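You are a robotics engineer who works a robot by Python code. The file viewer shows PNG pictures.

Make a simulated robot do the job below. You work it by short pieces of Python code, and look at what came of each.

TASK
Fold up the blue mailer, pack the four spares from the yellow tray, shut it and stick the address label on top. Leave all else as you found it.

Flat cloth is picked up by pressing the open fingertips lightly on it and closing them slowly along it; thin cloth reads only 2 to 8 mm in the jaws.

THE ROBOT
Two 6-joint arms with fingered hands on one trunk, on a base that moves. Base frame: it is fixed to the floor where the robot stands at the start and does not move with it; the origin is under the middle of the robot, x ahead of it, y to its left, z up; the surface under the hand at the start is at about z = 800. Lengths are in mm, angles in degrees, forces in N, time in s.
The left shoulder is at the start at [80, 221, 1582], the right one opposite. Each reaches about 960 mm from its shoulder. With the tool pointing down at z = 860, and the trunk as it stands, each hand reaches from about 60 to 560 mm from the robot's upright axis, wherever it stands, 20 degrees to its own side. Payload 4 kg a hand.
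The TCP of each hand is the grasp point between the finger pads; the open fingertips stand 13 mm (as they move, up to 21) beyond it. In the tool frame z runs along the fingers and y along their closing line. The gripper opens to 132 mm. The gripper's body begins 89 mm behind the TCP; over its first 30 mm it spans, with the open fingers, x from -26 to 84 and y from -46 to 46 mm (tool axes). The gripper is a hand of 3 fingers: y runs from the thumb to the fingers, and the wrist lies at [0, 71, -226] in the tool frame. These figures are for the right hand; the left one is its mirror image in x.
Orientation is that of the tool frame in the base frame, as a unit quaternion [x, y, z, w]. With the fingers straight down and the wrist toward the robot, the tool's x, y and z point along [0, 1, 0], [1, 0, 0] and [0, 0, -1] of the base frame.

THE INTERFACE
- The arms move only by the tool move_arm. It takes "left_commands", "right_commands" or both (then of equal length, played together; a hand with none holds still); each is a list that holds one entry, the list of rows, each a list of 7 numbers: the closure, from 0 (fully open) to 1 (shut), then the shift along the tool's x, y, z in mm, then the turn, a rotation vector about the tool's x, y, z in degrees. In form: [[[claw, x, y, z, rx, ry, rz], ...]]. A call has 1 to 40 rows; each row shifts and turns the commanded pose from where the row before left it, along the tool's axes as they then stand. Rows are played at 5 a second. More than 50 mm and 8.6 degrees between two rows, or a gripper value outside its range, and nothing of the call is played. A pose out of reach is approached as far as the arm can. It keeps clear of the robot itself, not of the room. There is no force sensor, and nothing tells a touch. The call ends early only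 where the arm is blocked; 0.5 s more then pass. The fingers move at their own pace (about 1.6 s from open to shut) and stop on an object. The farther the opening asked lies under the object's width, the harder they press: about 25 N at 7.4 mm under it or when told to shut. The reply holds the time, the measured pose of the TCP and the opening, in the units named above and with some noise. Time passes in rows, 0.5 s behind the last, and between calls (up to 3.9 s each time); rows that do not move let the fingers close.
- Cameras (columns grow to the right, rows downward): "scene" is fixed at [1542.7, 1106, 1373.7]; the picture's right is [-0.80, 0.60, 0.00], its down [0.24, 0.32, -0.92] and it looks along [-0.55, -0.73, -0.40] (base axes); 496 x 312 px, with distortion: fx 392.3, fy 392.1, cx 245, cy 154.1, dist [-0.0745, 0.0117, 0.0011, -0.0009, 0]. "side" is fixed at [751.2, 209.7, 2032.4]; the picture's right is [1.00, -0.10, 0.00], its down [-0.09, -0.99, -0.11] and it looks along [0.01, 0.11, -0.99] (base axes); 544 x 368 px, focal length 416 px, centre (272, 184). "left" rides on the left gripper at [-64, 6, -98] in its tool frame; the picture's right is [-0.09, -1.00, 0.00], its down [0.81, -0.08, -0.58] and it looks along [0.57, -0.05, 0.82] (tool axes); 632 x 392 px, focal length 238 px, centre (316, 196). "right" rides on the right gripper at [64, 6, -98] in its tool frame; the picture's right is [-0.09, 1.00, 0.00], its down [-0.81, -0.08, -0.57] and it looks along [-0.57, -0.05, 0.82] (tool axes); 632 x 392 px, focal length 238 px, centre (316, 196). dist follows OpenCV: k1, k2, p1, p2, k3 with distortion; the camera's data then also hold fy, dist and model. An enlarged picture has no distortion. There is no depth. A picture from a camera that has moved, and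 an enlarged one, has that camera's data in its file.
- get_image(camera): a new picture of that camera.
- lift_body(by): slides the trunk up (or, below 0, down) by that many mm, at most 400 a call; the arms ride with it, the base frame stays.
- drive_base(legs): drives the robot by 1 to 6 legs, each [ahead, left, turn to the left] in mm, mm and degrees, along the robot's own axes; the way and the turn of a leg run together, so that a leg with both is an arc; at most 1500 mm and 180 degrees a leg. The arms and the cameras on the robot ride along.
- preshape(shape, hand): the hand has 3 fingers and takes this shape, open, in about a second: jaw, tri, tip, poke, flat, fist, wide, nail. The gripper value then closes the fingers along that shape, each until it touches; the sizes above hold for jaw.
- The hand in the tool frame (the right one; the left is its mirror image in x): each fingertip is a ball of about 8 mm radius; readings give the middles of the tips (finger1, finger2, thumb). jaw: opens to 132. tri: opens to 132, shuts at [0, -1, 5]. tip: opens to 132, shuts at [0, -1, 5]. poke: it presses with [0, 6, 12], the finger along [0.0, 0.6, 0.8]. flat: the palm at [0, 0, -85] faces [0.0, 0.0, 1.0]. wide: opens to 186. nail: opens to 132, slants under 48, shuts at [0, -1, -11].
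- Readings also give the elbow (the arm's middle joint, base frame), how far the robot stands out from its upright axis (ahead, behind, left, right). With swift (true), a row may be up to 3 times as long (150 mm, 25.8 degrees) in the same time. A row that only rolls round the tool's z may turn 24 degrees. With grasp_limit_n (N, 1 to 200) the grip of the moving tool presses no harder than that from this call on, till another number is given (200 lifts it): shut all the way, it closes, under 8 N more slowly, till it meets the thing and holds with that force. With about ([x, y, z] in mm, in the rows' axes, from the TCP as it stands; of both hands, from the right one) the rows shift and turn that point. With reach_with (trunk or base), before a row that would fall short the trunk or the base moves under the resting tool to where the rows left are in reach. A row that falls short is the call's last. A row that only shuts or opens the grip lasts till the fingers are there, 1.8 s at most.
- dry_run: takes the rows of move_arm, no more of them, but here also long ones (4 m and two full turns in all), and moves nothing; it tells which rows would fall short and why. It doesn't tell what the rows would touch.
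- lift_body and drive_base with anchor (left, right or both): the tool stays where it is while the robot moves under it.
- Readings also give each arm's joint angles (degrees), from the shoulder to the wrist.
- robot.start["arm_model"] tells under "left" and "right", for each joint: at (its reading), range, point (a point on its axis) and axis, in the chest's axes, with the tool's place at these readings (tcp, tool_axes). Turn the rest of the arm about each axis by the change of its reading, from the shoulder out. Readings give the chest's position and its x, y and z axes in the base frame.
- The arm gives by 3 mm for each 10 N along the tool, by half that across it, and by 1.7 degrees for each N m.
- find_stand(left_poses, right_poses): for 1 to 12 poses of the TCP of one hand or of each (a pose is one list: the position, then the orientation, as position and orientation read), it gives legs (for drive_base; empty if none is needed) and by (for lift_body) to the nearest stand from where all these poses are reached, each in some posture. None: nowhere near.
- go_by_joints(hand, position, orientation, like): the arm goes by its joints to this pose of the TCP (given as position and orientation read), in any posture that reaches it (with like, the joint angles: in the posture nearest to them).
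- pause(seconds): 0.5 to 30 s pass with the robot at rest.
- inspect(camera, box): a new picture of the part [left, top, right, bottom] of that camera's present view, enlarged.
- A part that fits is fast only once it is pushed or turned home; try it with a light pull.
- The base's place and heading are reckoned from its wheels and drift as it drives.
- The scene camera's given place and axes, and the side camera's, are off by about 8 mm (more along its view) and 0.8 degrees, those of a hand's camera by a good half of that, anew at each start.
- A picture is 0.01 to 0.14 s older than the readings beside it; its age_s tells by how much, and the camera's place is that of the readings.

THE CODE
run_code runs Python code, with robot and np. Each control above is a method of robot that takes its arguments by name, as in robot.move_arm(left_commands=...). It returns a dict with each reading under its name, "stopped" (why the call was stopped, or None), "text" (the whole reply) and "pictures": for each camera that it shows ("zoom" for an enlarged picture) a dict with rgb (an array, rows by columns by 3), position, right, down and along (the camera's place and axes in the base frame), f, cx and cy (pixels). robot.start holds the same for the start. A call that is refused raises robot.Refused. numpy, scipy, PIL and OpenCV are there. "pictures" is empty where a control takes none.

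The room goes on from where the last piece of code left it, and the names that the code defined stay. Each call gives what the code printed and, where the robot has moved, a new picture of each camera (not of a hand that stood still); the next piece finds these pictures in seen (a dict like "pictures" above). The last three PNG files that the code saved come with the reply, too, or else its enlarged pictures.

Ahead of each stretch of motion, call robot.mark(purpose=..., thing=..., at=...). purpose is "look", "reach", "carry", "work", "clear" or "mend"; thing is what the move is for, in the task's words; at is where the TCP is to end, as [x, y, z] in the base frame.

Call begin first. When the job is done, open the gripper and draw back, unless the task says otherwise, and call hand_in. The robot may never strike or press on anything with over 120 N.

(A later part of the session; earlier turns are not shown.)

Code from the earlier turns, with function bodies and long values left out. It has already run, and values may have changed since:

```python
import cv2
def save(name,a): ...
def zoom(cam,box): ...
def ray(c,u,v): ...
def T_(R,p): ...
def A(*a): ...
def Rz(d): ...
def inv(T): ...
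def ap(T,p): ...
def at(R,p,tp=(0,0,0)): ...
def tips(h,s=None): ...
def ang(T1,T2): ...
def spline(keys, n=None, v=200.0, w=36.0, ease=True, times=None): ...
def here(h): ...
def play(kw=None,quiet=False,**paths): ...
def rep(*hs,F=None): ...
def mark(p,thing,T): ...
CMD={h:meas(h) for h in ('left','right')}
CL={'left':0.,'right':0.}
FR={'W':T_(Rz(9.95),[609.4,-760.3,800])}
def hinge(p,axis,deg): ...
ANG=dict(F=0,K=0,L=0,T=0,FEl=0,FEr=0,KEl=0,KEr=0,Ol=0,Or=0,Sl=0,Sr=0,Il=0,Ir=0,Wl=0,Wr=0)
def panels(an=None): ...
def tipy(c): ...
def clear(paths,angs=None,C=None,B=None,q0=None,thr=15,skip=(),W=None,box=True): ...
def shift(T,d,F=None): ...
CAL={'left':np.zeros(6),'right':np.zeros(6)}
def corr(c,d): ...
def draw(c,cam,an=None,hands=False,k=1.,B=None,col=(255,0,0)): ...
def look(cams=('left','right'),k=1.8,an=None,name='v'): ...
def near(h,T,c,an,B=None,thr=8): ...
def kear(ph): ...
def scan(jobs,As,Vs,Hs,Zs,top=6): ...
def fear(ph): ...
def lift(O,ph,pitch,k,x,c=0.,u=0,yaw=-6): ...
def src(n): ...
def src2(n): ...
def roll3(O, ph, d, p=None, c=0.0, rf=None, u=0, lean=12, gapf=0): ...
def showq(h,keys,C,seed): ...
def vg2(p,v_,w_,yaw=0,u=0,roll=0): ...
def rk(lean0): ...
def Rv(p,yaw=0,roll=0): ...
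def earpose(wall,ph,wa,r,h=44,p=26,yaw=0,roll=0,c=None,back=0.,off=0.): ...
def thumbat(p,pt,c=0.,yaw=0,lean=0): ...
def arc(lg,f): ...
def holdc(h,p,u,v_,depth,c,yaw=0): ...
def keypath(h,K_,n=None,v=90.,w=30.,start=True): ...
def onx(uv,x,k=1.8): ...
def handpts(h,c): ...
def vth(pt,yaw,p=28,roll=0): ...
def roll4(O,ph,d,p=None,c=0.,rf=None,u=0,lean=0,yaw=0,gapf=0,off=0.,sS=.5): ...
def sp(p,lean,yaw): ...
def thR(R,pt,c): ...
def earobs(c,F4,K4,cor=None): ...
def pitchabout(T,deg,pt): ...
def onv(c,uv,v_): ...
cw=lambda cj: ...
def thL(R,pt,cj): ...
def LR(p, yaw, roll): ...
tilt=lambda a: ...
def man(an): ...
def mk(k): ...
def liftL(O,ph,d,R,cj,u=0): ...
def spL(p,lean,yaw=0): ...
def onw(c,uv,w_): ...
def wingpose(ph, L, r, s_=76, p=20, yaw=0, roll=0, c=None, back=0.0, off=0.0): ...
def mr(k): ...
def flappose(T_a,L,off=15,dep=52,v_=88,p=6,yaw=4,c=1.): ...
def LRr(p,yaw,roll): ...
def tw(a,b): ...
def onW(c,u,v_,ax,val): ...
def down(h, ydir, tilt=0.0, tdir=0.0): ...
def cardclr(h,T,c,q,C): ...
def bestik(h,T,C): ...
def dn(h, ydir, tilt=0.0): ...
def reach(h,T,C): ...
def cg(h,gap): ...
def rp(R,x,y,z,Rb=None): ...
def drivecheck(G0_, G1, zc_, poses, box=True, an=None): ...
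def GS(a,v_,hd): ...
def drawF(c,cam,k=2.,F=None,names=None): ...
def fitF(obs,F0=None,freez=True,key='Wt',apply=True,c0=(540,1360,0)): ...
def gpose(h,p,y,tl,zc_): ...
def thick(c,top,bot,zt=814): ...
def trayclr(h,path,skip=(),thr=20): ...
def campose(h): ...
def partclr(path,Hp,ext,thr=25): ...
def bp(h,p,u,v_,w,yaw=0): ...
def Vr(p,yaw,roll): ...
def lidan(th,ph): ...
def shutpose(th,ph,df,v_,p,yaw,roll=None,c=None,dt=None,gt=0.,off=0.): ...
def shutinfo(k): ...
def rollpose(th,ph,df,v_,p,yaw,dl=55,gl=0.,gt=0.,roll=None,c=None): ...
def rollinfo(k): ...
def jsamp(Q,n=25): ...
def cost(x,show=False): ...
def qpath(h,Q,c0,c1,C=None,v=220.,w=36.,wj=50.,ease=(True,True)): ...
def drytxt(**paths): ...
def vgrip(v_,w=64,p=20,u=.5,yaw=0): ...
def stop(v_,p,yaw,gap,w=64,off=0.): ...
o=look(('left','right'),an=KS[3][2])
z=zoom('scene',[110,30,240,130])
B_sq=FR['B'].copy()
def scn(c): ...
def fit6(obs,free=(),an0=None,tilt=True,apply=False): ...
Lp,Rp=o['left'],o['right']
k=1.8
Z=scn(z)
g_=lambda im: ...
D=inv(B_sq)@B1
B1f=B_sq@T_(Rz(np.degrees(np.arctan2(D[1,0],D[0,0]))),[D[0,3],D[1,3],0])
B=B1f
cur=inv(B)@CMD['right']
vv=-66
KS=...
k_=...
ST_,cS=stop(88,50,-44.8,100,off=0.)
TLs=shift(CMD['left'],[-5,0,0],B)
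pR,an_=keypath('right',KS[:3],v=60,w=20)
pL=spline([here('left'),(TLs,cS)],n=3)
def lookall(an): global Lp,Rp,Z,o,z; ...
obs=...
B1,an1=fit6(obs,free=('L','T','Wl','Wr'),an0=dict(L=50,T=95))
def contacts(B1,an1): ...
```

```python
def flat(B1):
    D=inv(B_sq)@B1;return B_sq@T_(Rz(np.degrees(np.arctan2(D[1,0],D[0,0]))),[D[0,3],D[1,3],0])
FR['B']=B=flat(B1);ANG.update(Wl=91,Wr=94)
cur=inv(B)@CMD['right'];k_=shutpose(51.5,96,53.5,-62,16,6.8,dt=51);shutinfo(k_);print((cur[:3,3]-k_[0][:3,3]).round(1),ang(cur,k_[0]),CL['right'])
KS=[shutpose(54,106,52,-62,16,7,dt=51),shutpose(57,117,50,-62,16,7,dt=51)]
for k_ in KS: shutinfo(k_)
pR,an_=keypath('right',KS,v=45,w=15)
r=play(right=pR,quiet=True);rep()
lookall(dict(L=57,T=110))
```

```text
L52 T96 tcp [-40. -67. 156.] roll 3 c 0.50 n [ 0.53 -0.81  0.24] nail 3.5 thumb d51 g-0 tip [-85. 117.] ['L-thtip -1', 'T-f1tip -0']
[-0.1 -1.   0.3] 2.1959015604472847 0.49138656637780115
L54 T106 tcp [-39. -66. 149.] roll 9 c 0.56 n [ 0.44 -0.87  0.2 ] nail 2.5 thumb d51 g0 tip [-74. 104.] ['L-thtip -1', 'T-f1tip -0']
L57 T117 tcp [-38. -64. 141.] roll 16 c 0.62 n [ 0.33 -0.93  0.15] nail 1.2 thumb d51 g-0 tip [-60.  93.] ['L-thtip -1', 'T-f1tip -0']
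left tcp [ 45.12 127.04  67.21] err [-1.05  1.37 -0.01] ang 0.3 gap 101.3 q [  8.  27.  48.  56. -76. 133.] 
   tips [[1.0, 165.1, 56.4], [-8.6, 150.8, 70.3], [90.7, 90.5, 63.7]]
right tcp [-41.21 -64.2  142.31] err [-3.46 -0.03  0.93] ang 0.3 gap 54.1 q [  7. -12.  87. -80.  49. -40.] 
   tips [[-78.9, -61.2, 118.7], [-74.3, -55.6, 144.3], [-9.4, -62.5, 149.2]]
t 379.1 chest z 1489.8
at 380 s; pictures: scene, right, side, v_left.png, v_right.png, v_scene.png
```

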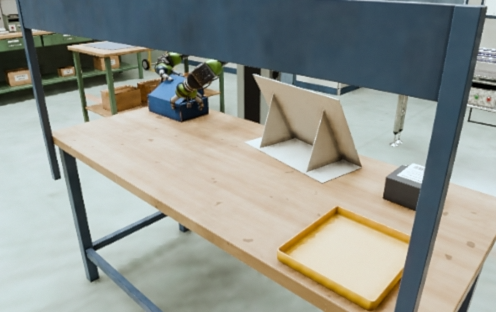

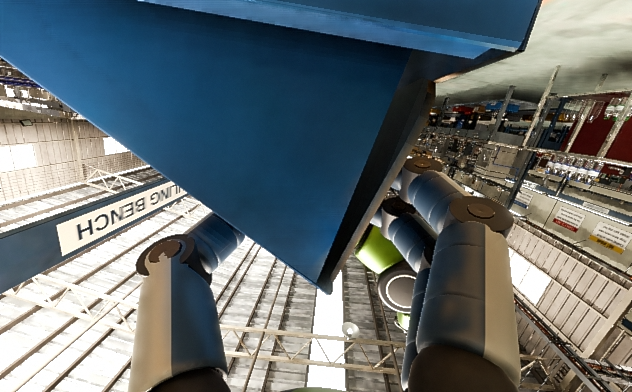

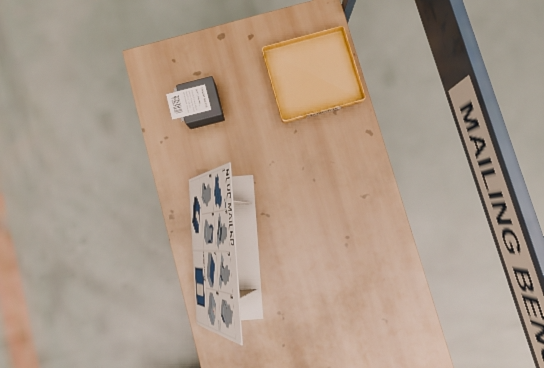

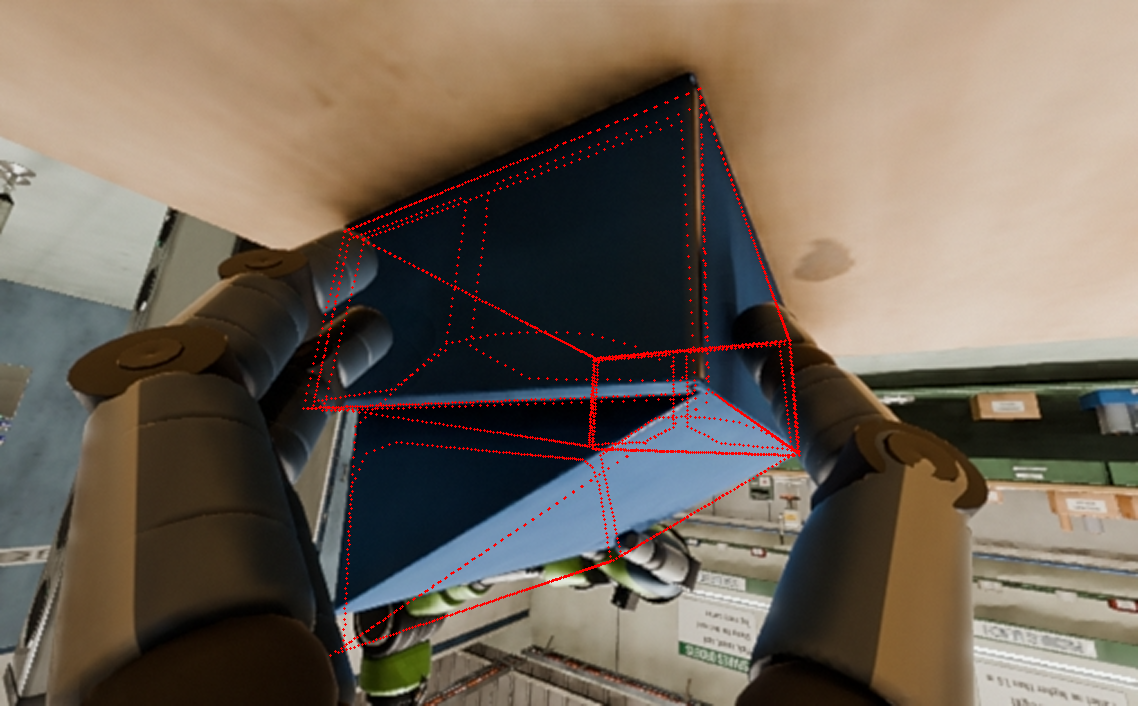

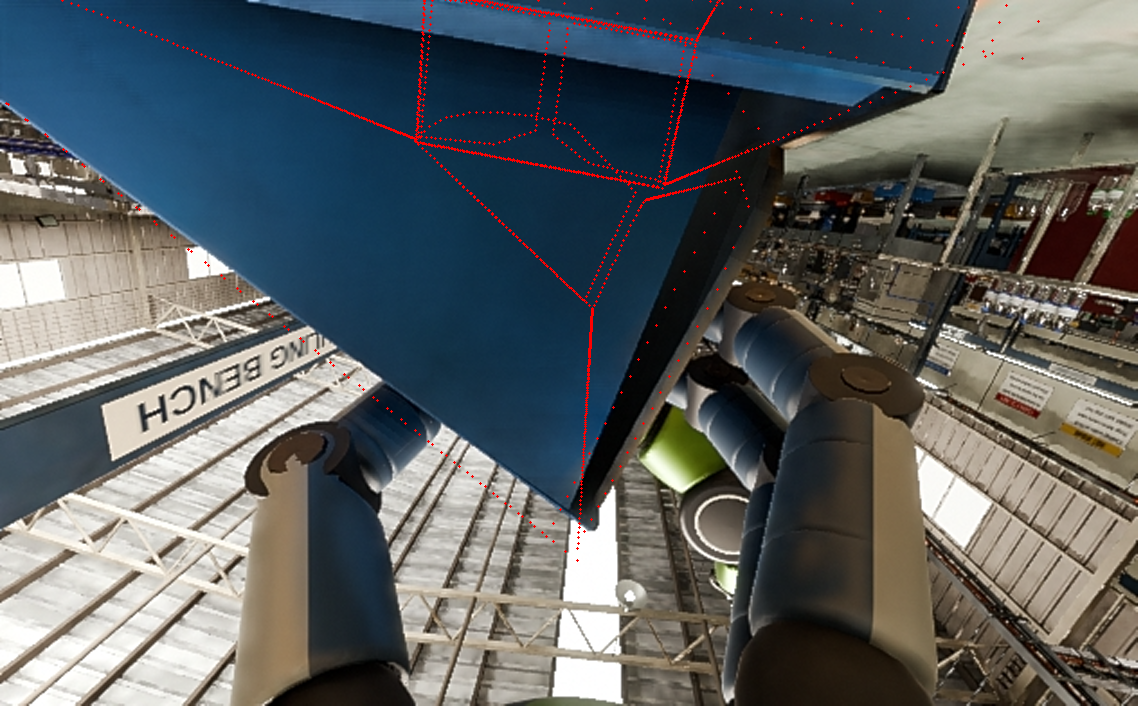

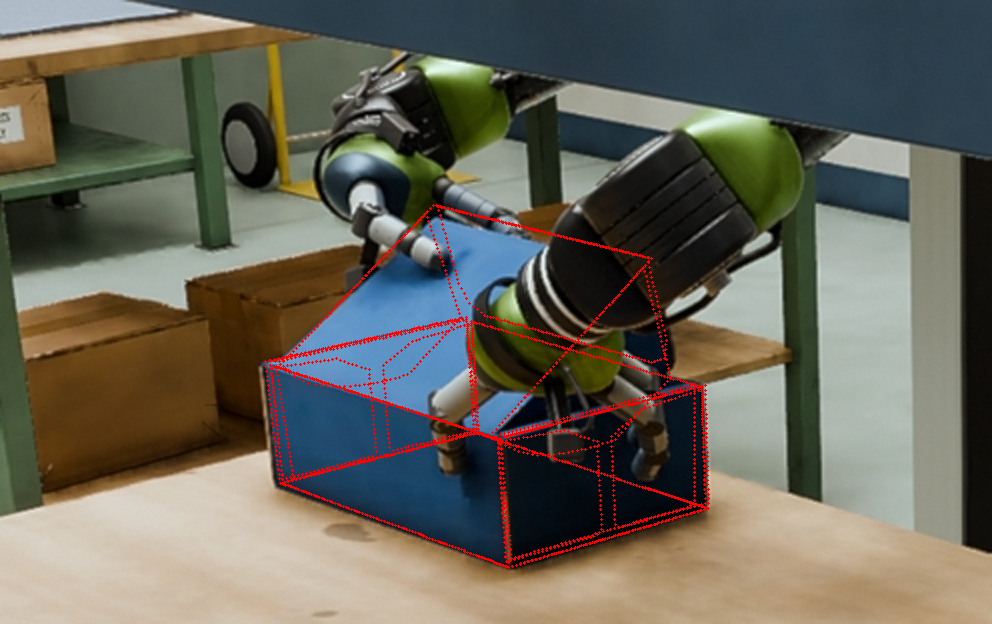

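```python
za=zoom('right',[370,20,550,135]);save('a.png',cv2.resize(g_(za['rgb']),None,fx=1.8,fy=1.8,interpolation=cv2.INTER_CUBIC))
zb=zoom('scene',[180,78,220,106]);save('b.png',cv2.resize(g_(zb['rgb']),None,fx=2,fy=2,interpolation=cv2.INTER_CUBIC))
zc_=zoom('left',[160,200,280,290]);save('c.png',cv2.resize(g_(zc_['rgb']),None,fx=1.5,fy=1.5,interpolation=cv2.INTER_CUBIC))
```

```text
at 380 s; pictures: a.png, b.png, c.png
```

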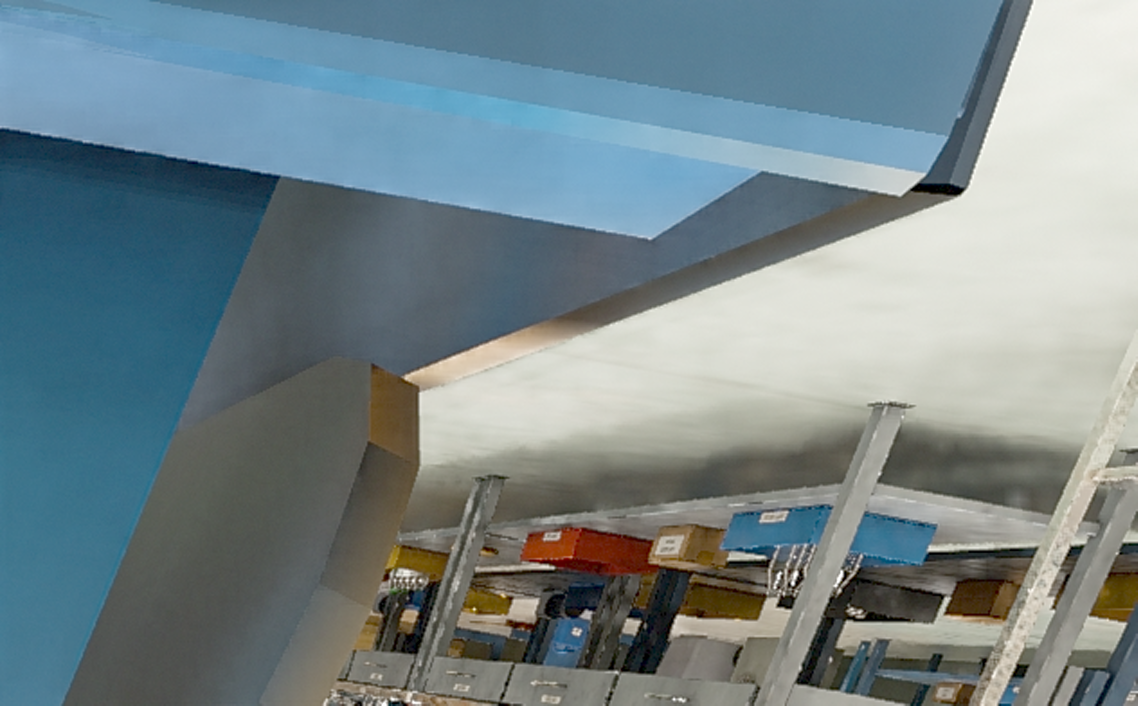

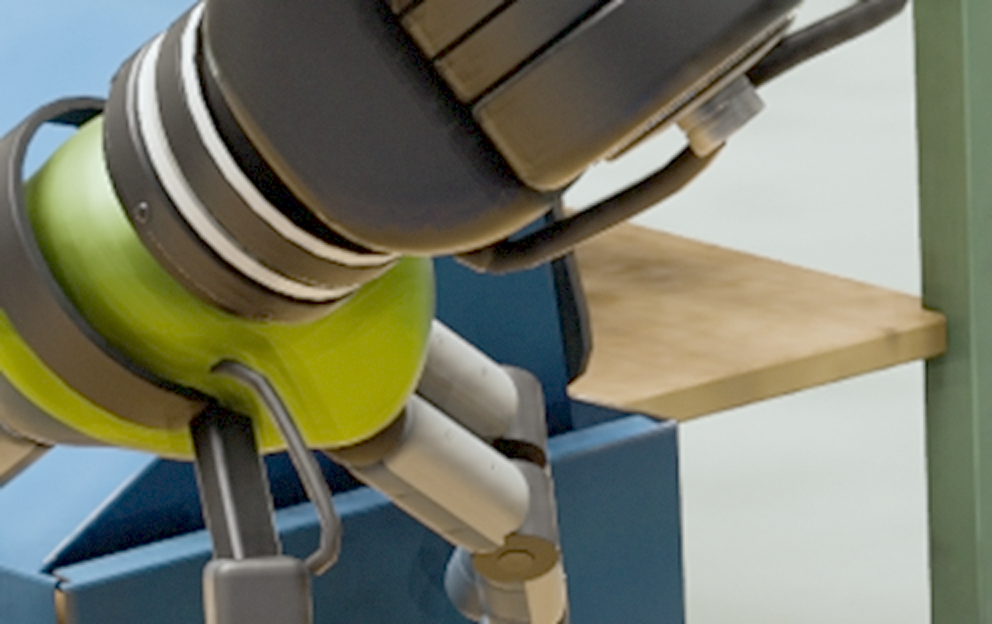

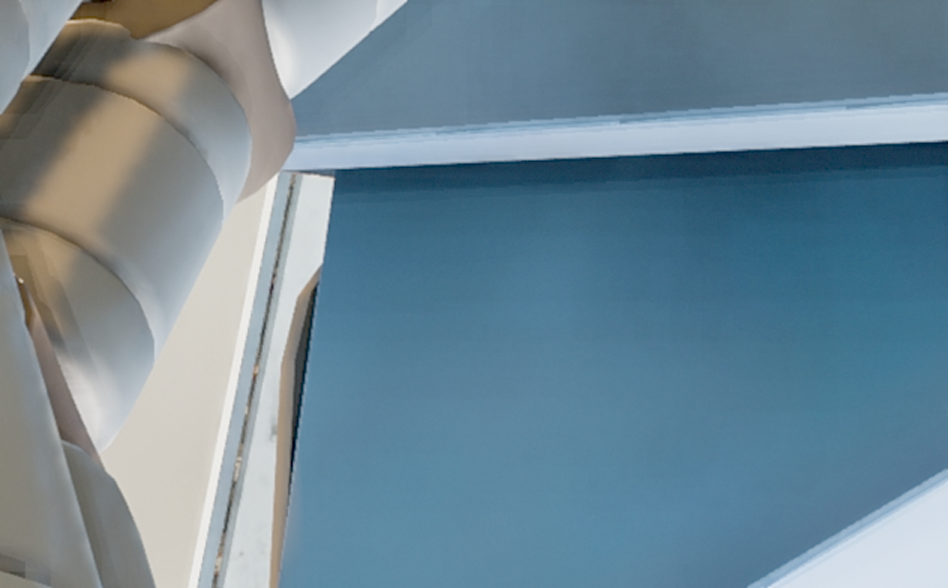

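```python
Zb=scn(zb)
obs=[(Lp,'left',(693/k,73/k),'B',(83,124.5)),(Lp,'left',(700/k,380/k),'Ol',(82.5,208,-.8)),(Lp,'left',(700/k,393/k),'L',(164,114,-.8)),
(Rp,'right',(592/k,529/k),'L',(324,-114,-.8)),(za,'right',(338/k,357/k),'T',(401,-88,.8)),(za,'right',(371/k,364/k),'T',(395,-103,.8)),(za,'right',(369/k,443/k),'T',(381,-109.5,.8)),(za,'right',(963/k,192/k),'F',(-163.5,-122,-.8)),
(Z,'id',(275/2,487/2),'B',(83,-124.5)),(Z,'id',(510/2,567/2),'B',(83,124.5)),(Z,'id',(441/2,221/2),'L',(324,-114)),(Z,'id',(709/2,510/2),'B',(-83,124.5)),(Zb,'id',(570/2,385/2),'T',(401,88)),(Zb,'id',(678/2,423/2),'Ol',(-82.5,208))]
B1,an1=fit6(obs,free=('L','T','F'),an0=dict(L=60,T=104))
contacts(B1,an1);pan=panels(an1);print('front wall top',ap(pan['F'][0],[-163.5,0,.8]))
save('a.png',draw(dict(za,rgb=g_(za['rgb'])),'right',an1,k=1.8,B=B1));save('b.png',draw(Rp,'right',an1,k=1.8,B=B1))
```

```text
fit6 du dv yaw pitch roll [ 2.4  2.3  1.7 -0.3 -0.3] {'L': 62.5, 'T': 103.5, 'F': 87.2} res [0.8 2.1 2.4 3.  4.1 1.9 8.1 1.8 0.9 1.7 1.5 1.6 3.3 1.1]
 from square: [-9.2 -1.5  1.1] yaw -2.3
thumb on lid [279.9 -65.3 -13.7] fingers on flap [[367.6, -61.7, -13.7], [341.6, -56.4, -15.4]] left thumb [90.6 85.2 63.6] flap tip [-78.6   0.   81.1]
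front wall top [-85.12   0.    81.44]
at 380 s; pictures: a.png, b.png
```

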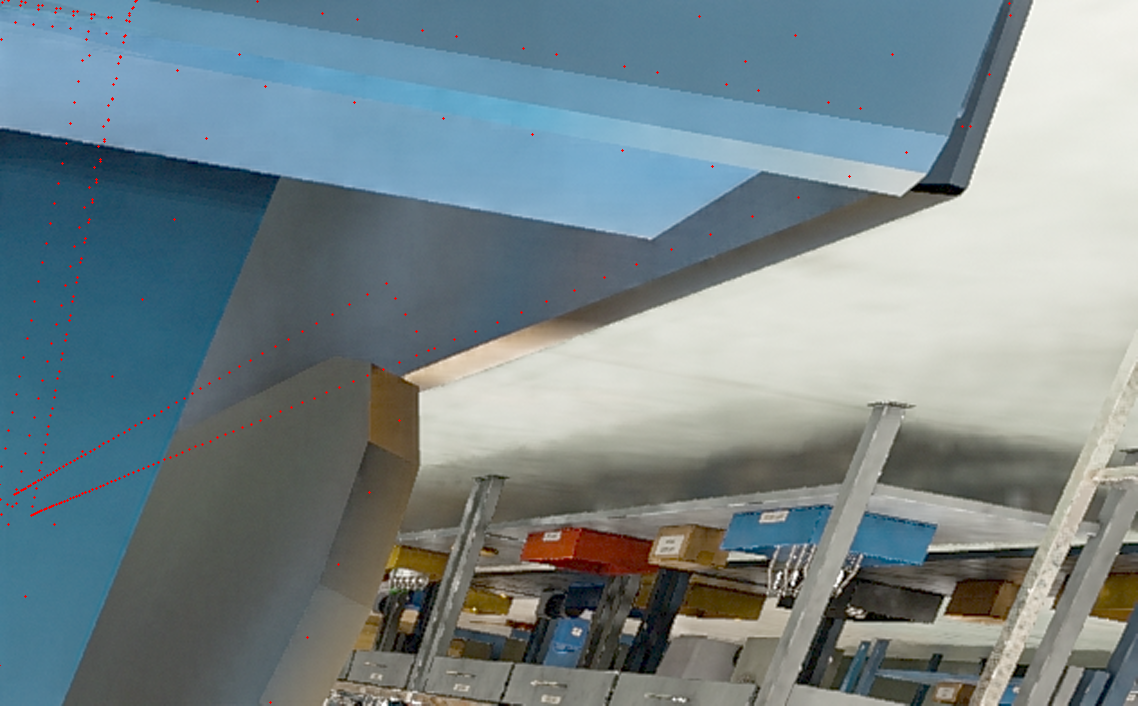

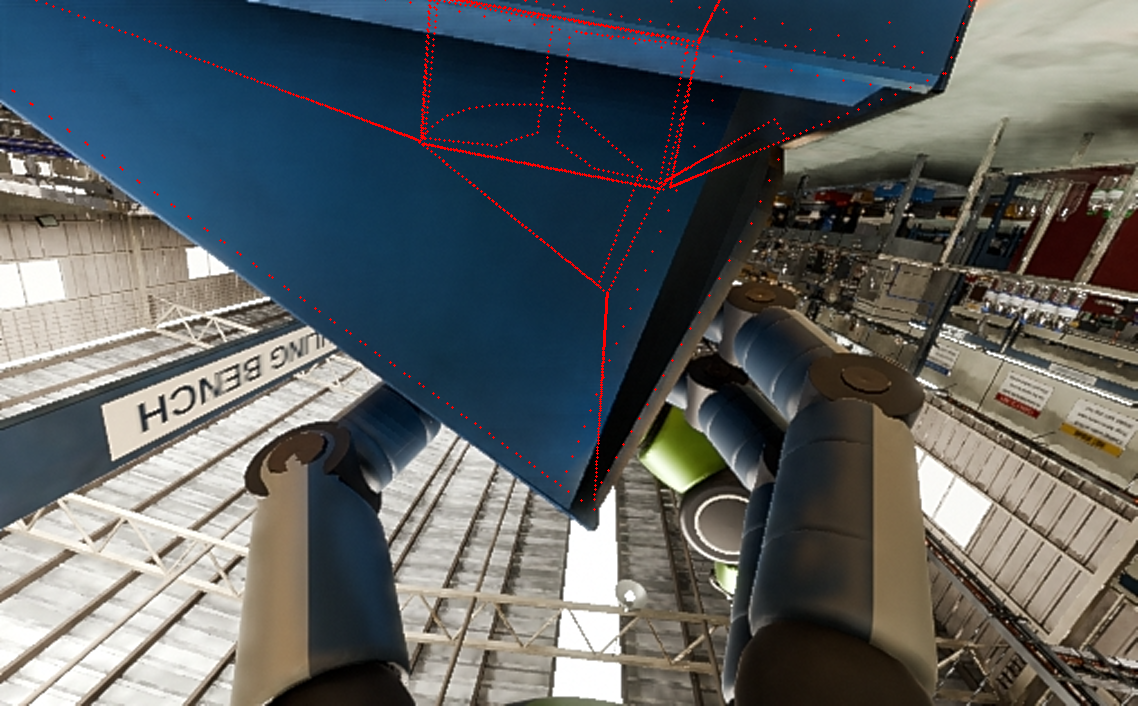

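```python
obs=[(Lp,'left',(693/k,73/k),'B',(83,124.5)),(Lp,'left',(700/k,380/k),'Ol',(82.5,208,-.8)),(Lp,'left',(700/k,393/k),'L',(164,114,-.8)),
(Rp,'right',(592/k,529/k),'L',(324,-114,-1)),(za,'right',(338/k,357/k),'T',(401,-89.5,1)),(za,'right',(371/k,364/k),'T',(399.5,-97.2,1)),(za,'right',(369/k,443/k),'T',(395.1,-103.6,1)),(za,'right',(321/k,588/k),'T',(388.7,-108,1)),(za,'right',(963/k,192/k),'F',(-164.5,-122,-1)),(za,'right',(405/k,375/k),'F',(-164.5,-80,1)),
(Z,'id',(275/2,487/2),'B',(83,-124.5)),(Z,'id',(510/2,567/2),'B',(83,124.5)),(Z,'id',(441/2,221/2),'L',(324,-114)),(Z,'id',(709/2,510/2),'B',(-83,124.5)),(Zb,'id',(570/2,385/2),'T',(401,89.5)),(Zb,'id',(678/2,423/2),'Ol',(-82.5,208))]
B1,an1=fit6(obs[:9]+obs[10:],free=('L','T','F'),an0=dict(L=60,T=104))
contacts(B1,an1);pan=panels(an1);print('front wall top',ap(pan['F'][0],[-164.5,0,1]))
cz=corr(za,CAL['right']);Bi=inv(B1);oc=ap(Bi,cz['position']);print('camera',oc)
def rayB(c,u,v_): o_,d=ray(c,u,v_);return Bi[:3,:3]@d
for n,p in dict(tipA=(338,357),tipB=(180,428),wallInA=(405,375),wallInB=(870,196),wallOutA=(420,390),wallOutB=(963,192),c1=(371,364),c1o=(418,388),c2=(369,443),c3=(321,588)).items():
    d=rayB(cz,p[0]/k,p[1]/k);print(n,'slope dw/du %.3f'%(d[2]/d[0]),'at u=-82:',(oc+d*(-82-oc[0])/d[0]).round(1))
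cR=corr(Rp,CAL['right'])
for p in ((598,508),(650,415),(700,330),(740,260)):
    d=rayB(cR,p[0]/k,p[1]/k);print('flap side edge (outer)',(oc+d*(-109.5-oc[1])/d[1]).round(1))
print(ap(Bi,tips('right')))
```

```text
fit6 du dv yaw pitch roll [ 1.9  3.1  1.3 -0.  -0.5] {'L': 60.8, 'T': 104.7, 'F': 88.1} res [0.6 2.  2.2 1.4 0.5 0.5 0.3 1.1 0.2 1.9 1.6 2.4 1.2 1.8 1.9]
 from square: [-9.7 -0.7  1.1] yaw -2.8
thumb on lid [278.7 -66.6 -11. ] fingers on flap [[371.7, -63.5, -13.0], [345.7, -58.3, -14.8]] left thumb [90.7 84.9 63.4] flap tip [-77.    0.   85.4]
front wall top [-83.71   0.    82.49]
camera [ -49.59 -183.42  102.29]
tipA slope dw/du 0.662 at u=-82: [-82.  -66.2  80.8]
tipB slope dw/du 0.662 at u=-82: [-82.  -18.1  80.8]
wallInA slope dw/du 0.566 at u=-82: [-82.  -81.5  84. ]
wallInB slope dw/du 0.574 at u=-82: [ -82.  -123.3   83.7]
wallOutA slope dw/du 0.527 at u=-82: [-82.  -85.   85.2]
wallOutB slope dw/du 0.544 at u=-82: [ -82.  -128.3   84.7]
c1 slope dw/du 0.615 at u=-82: [-82.  -74.2  82.4]
c1o slope dw/du 0.532 at u=-82: [-82.  -84.6  85.1]
c2 slope dw/du 0.454 at u=-82: [-82.  -78.7  87.6]
c3 slope dw/du 0.179 at u=-82: [-82.  -77.9  96.5]
flap side edge (outer) [ -59.3 -109.5  160.1]
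flap side edge (outer) [ -64.7 -109.5  137.1]
flap side edge (outer) [ -69.2 -109.5  119.2]
flap side edge (outer) [ -72.3 -109.5  106.4]
[[-82.22 -63.49 117.  ]
 [-77.52 -58.26 142.68]
 [-12.77 -66.64 147.47]]
at 380 s; pictures: none, as the robot has not moved
```

```python
FR['B']=B=flat(B1);ANG.update(F=88.5,L=60.8,T=104.7)
cur=inv(B)@CMD['right'];f1=ap(inv(B),tips('right')[0]);cT=CL['right']
def tuck(dw,du,rot): return B@shift(hinge(f1,(0,-1,0),rot)@cur,[du,0,dw])
print(ap(inv(B)@tuck(-19,1.5,4.5)@inv(CMD['right']),tips('right')).round(1))
pR=[(tuck(-19*t,1.5*min(1,3*t),4.5*t),cT) for t in (.12,.3,.52,.74,.9,1)]
mark('work','blue mailer: tuck the flap in',pR[-1][0])
r=play(right=pR,quiet=True);rep()
lookall(dict(L=68,T=107))
```

```text
[[-80.7 -62.4  99.7]
 [-78.  -57.  125.6]
 [-13.9 -65.3 135.5]]
left tcp [ 48.01 123.25  67.01] err [ 0.99  1.69 -0.21] ang 0.4 gap 100.5 q [  8.  27.  48.  56. -76. 133.] 
   tips [[4.7, 162.2, 56.1], [-5.3, 148.0, 70.0], [93.2, 85.3, 63.6]]
right tcp [-43.97 -66.74 126.71] err [-2.43 -0.39  1.17] ang 0.4 gap 45.3 q [  7. -11.  82. -73.  51. -51.] 
   tips [[-73.3, -63.4, 102.5], [-73.9, -56.9, 127.5], [-16.1, -64.2, 134.8]]
t 382.1 chest z 1489.8
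at 382 s; pictures: scene, right, side, v_left.png, v_right.png, v_scene.png
```

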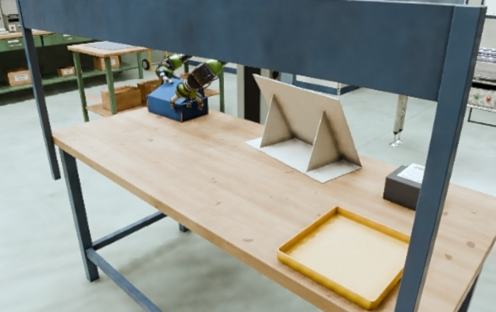

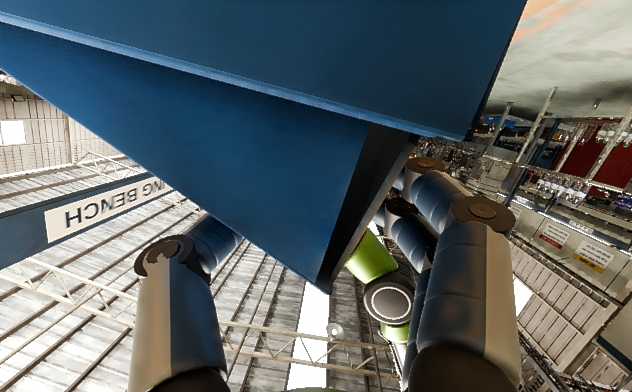

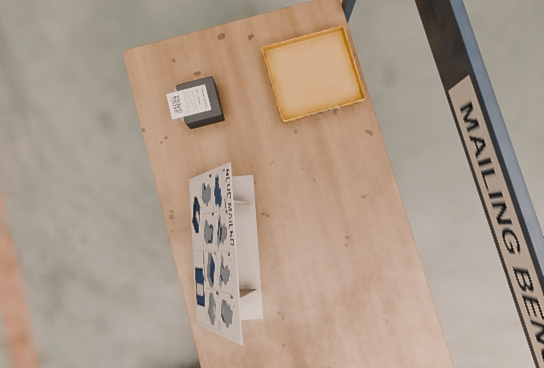

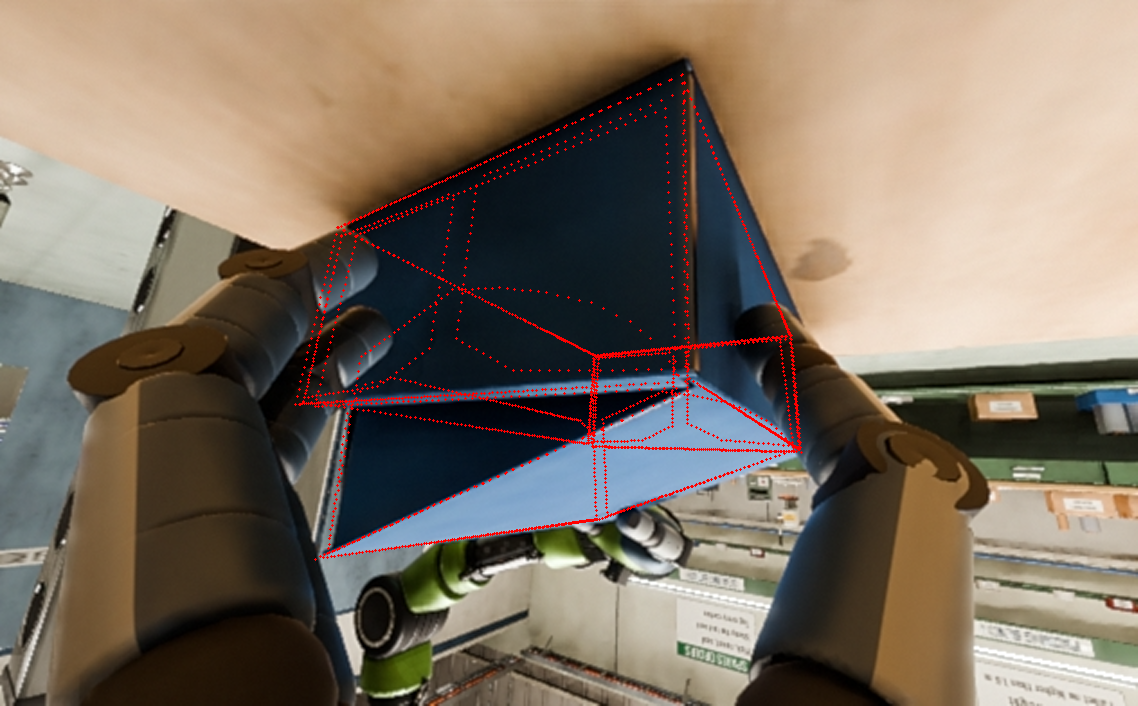

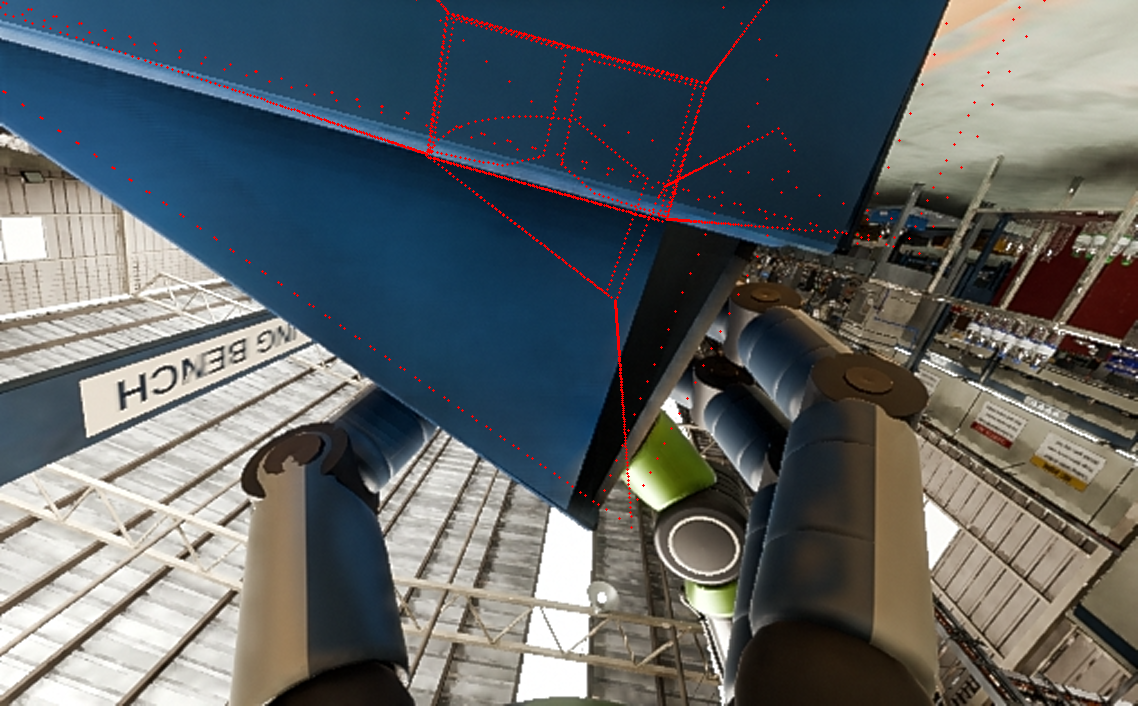

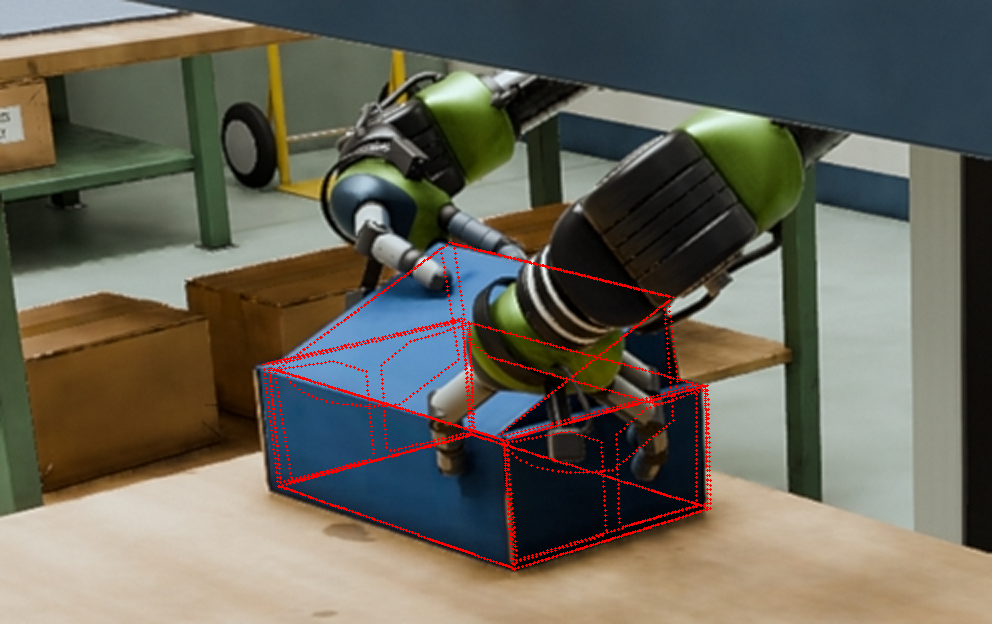

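```python
obs=[(Lp,'left',(687/k,59/k),'B',(83,124.5)),(Lp,'left',(695/k,371/k),'Ol',(82.5,208,-.8)),(Lp,'left',(695/k,385/k),'L',(164,114,-.8)),(Lp,'left',(327/k,553/k),'L',(324,114,-.8)),
(Rp,'right',(592/k,529/k),'L',(324,-114,-1)),(Rp,'right',(834/k,250/k),'Or',(-82.5,-208,-.8)),
(Z,'id',(269/2,489/2),'B',(83,-124.5)),(Z,'id',(512/2,568/2),'B',(83,124.5)),(Z,'id',(441/2,241/2),'L',(324,-114)),(Z,'id',(709/2,510/2),'B',(-83,124.5))]
B1,an1=fit6(obs,free=('L',),an0=dict(L=68,T=107));contacts(B1,an1)
FR['B']=B=flat(B1);ANG.update(L=an1['L'],T=97)
th=ap(inv(B),tips('right')[2]);r0=ap(inv(panels()['L'][0]),th)[0]-164;cur=inv(B)@CMD['right']
print(th,r0,cur[:3,1],np.degrees(np.arctan2(cur[0,2],cur[1,2])))
def presspose(t,roll,gap,r=r0,dz=0,p=17,yaw=6):
    an=dict(L=t,T=90);a=ap(panels(an)['L'][0],[164+r,th[1],-9.3]);cj=1-gap/132
    return at(Vr(p,yaw,roll),a+A(0,0,dz),[0,-tipy(cj)-1,4.5]),cj,an
KP=[presspose(an1['L']+.5,19,68,r0+1),presspose(an1['L']+3,14,92,r0+2),presspose(79,13,104,r0+2),presspose(86,13,104,r0+2),presspose(91,13,104,r0+2)]
for k_ in KP: print(k_[0][:3,3].round(),ap(k_[0],[12,tipy(k_[1]),4.5]).round(),near('right',k_[0],k_[1],k_[2],thr=14))
pR,an_=keypath('right',KP,v=50,w=14);print(len(pR));clear(dict(left=[here('left')],right=pR),an_,thr=16,skip=('B','T'))
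```

```text
fit6 du dv yaw pitch roll [ 5.5 -0.2  1.8 -0.  -0.5] {'L': 68.7} res [1.1 2.1 2.2 2.1 1.4 1.2 0.9 1.2 1.6 1.4]
 from square: [-4.2 -1.2  1.1] yaw -1.0
thumb on lid [281.  -64.4  -9.4] fingers on flap [[364.0, -61.5, -10.6], [339.0, -55.2, -13.0]] left thumb [90.4 82.2 63.2] flap tip [-72.8   0.   63.2]
[-23.62 -63.25 134.75] 117.55509727895912 [-0.94  0.09 -0.34] 11.339732574808702
[-67. -67. 121.] [-103.  -67.   95.] ['F-f1tip 14', 'L-thtip -1', 'T-f1tip 8']
[-83. -66. 117.] [-132.  -64.   92.] ['L-thtip -1', 'Wr-th 12']
[-94. -65. 102.] [-149.  -63.   77.] ['L-thtip -0', 'Wr-th 11']
[-97. -65.  88.] [-152.  -63.   62.] ['L-thtip -0', 'Wr-th 12']
[-98. -65.  77.] [-153.  -63.   52.] ['L-thtip -0', 'Or-th 11', 'Sr-th 10', 'Ir-th 10', 'Wr-th 12']
11
left n 11 max err 0.0 qmin [  8.  28.  45.  56. -76. 131.] qmax [  8.  28.  45.  56. -76. 131.] end [  8.  28.  45.  56. -76. 131.] maxstep 0
right n 11 max err 0.0 qmin [  7. -14.  76. -81.  52. -51.] qmax [  9. -10.  84. -73.  56. -42.] end [  9. -12.  76. -77.  55. -50.] maxstep 3
  near: l fing-K -0@0; l tip-K -3@0; l fing-L 6@3; l tip-L 10@0; l fing-Ol 16@0; l tip-Ol 13@0; l tip-Sl 16@0; r fing-F 10@0; r tip-F 9@1; r fing-FEr 15@10; r fing-Ir 10@10; r fing-L 1@7; r tip-L -0@4; r fing-Or 11@10; r fing-Sr 10@10; r fing-Wr 11@6
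at 382 s; pictures: none, as the robot has not moved
```

```python
mark('work','blue mailer: press the lid shut',B@KP[-1][0])
r=play(right=pR,quiet=True);rep()
lookall(dict(L=90,T=89))
```

```text
left tcp [ 44.36 120.01  66.51] err [-1.01 -0.42 -0.71] ang 0.1 gap 99.6 q [  8.  27.  48.  56. -77. 133.] 
   tips [[2.6, 160.6, 55.6], [-7.9, 146.8, 69.6], [87.1, 81.3, 63.3]]
right tcp [-98.45 -64.12  78.21] err [-0.77  1.19  0.8 ] ang 0.3 gap 104.2 q [  9. -13.  77. -77.  56. -50.] 
   tips [[-154.5, -61.0, 51.7], [-158.1, -53.4, 74.6], [-38.8, -62.3, 89.8]]
t 384.9 chest z 1490.3
at 385 s; pictures: scene, right, side, v_left.png, v_right.png, v_scene.png
```

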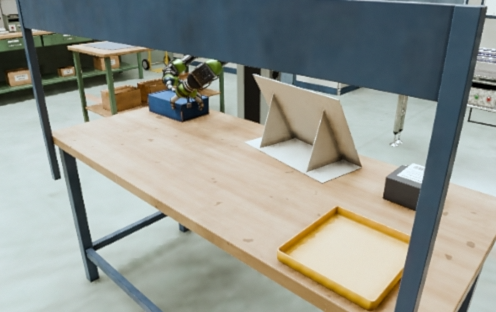

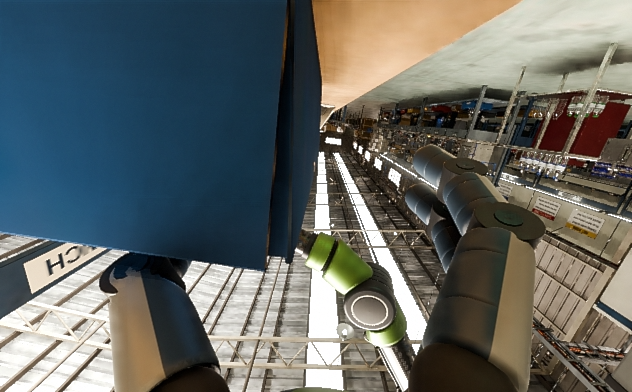

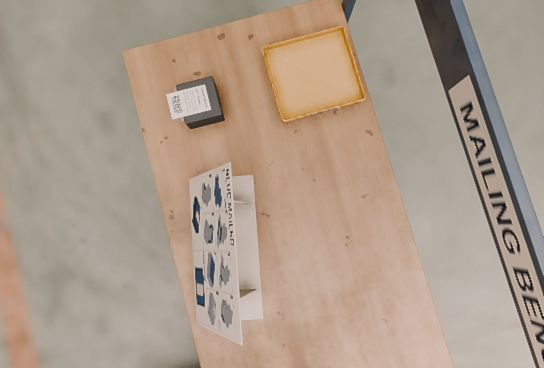

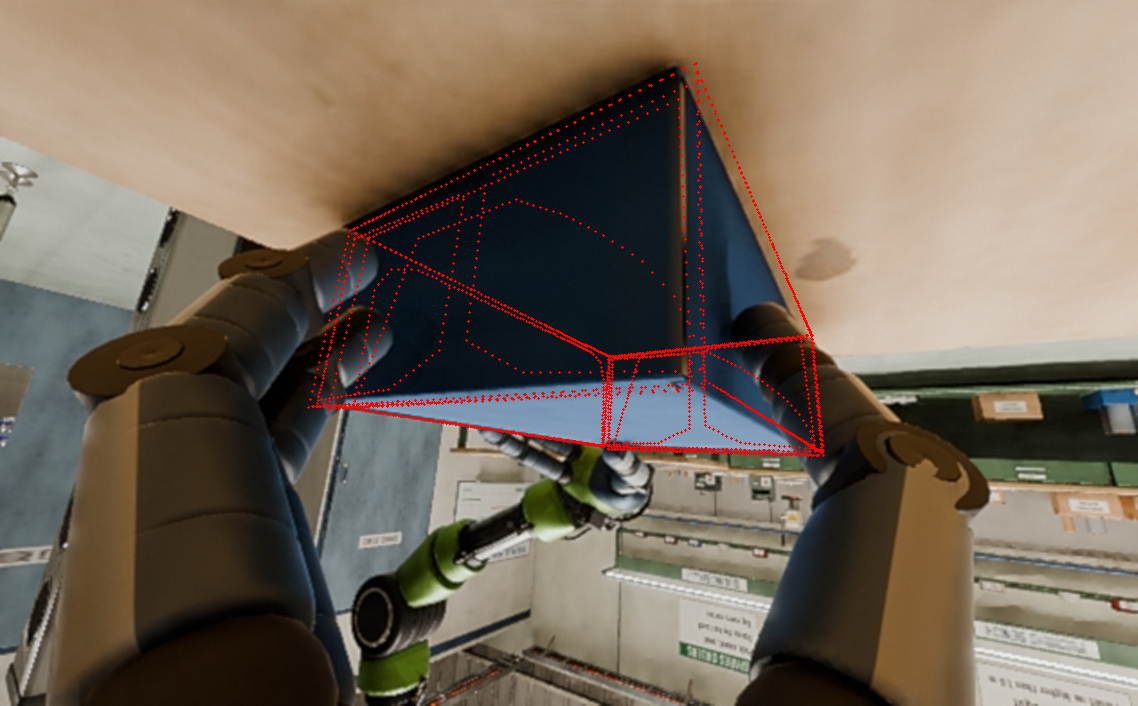

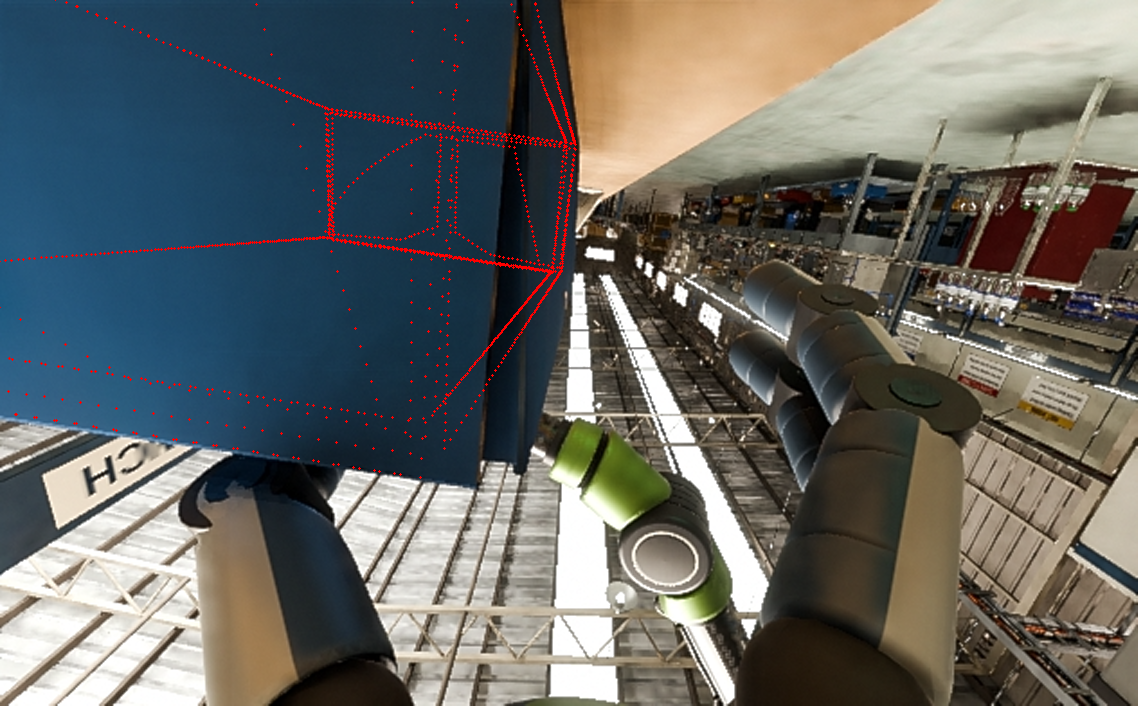

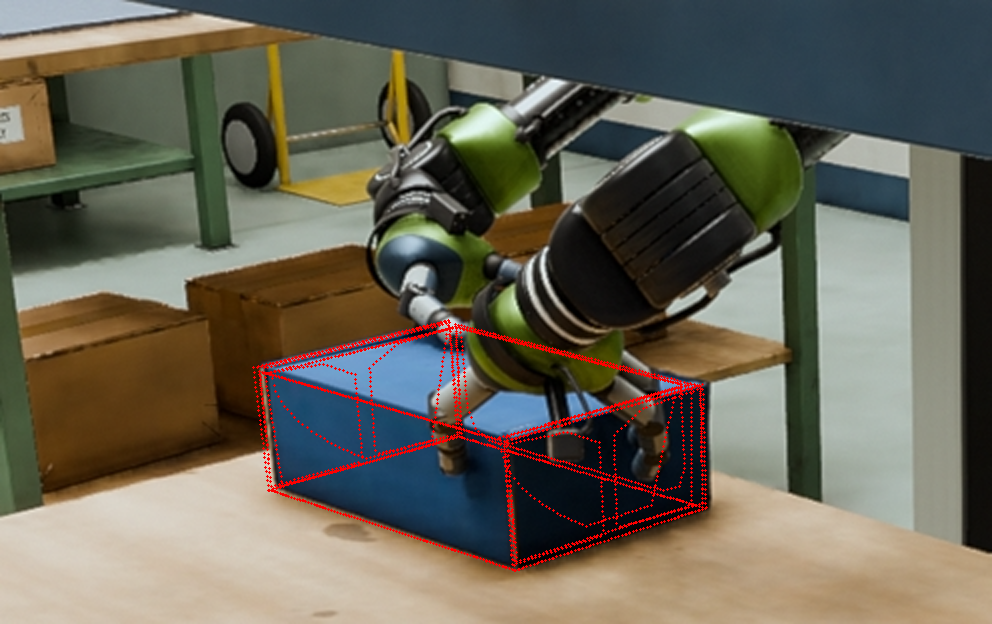

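```python
za=zoom('left',[170,170,470,290]);save('a.png',cv2.resize(g_(za['rgb']),None,fx=1.8,fy=1.8,interpolation=cv2.INTER_CUBIC))
zb=zoom('scene',[148,75,212,115]);save('b.png',cv2.resize(g_(zb['rgb']),None,fx=2,fy=2,interpolation=cv2.INTER_CUBIC))
```

```text
at 385 s; pictures: a.png, b.png
```

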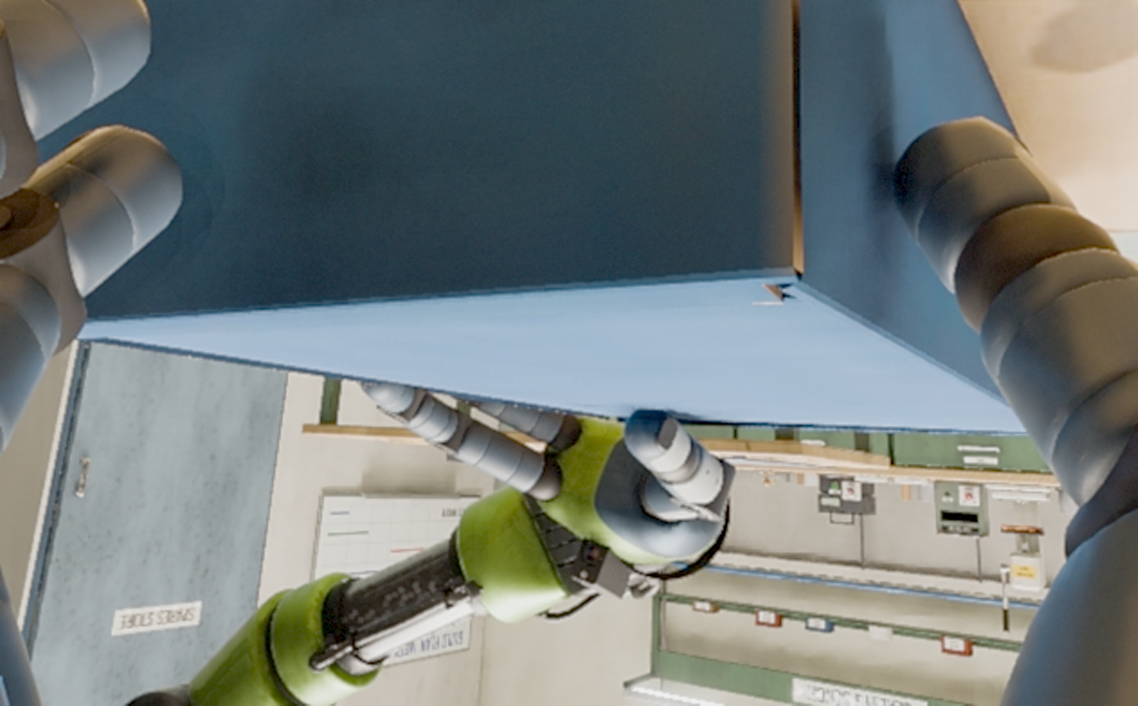

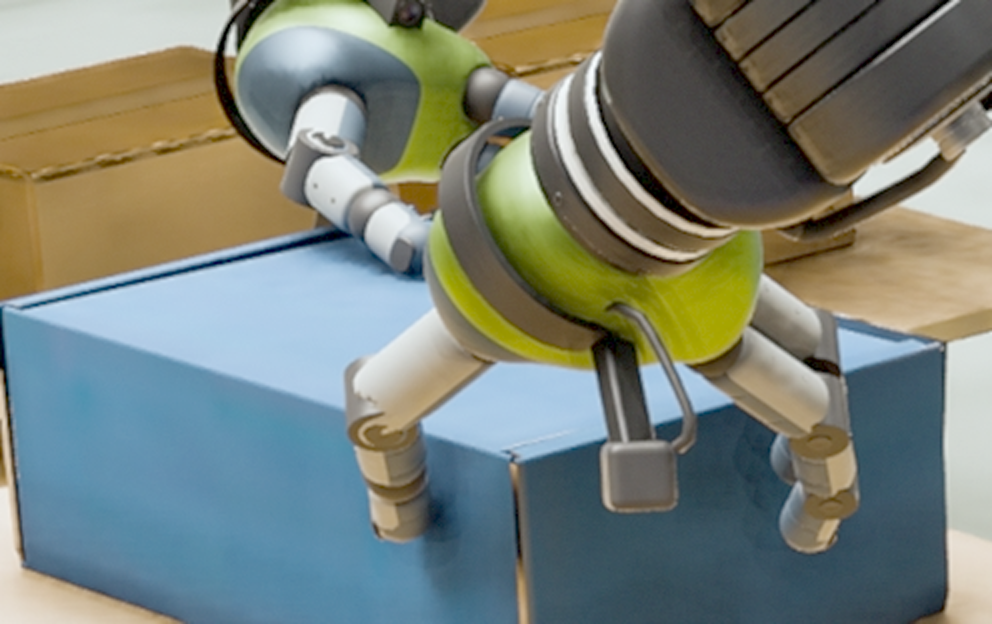

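```python
T1=shift(CMD['right'],[-6,-8,30],B);T2=shift(CMD['left'],[12,16,16],B)
mark('clear','blue mailer',T1)
r=play(right=[(shift(CMD['right'],[0,0,5],B),CL['right']),(shift(CMD['right'],[-2,-2,15],B),CL['right']),(T1,CL['right'])],left=[here('left'),(shift(CMD['left'],[6,6,5],B),cS),(T2,cS)],quiet=True);rep()
lookall(dict(L=90,T=89))
zb=zoom('scene',[148,75,212,115]);save('v_right.png',cv2.resize(g_(zb['rgb']),None,fx=2,fy=2,interpolation=cv2.INTER_CUBIC))
```

```text
left tcp [ 56.6  138.24  82.51] err [-0.77  1.81 -0.71] ang 0.1 gap 99.8 q [ 10.  29.  47.  55. -79. 133.] 
   tips [[14.7, 178.7, 71.5], [4.3, 164.9, 85.5], [99.4, 99.6, 79.4]]
right tcp [-104.87  -72.75  107.01] err [-1.19  0.55 -0.4 ] ang 0.1 gap 103.8 q [ 11. -16.  85. -82.  57. -43.] 
   tips [[-161.0, -69.7, 80.7], [-164.5, -62.1, 103.7], [-45.2, -70.8, 118.3]]
t 386.2 chest z 1490.3
at 386 s; pictures: scene, right, left, side, v_left.png, v_scene.png, v_right.png
```

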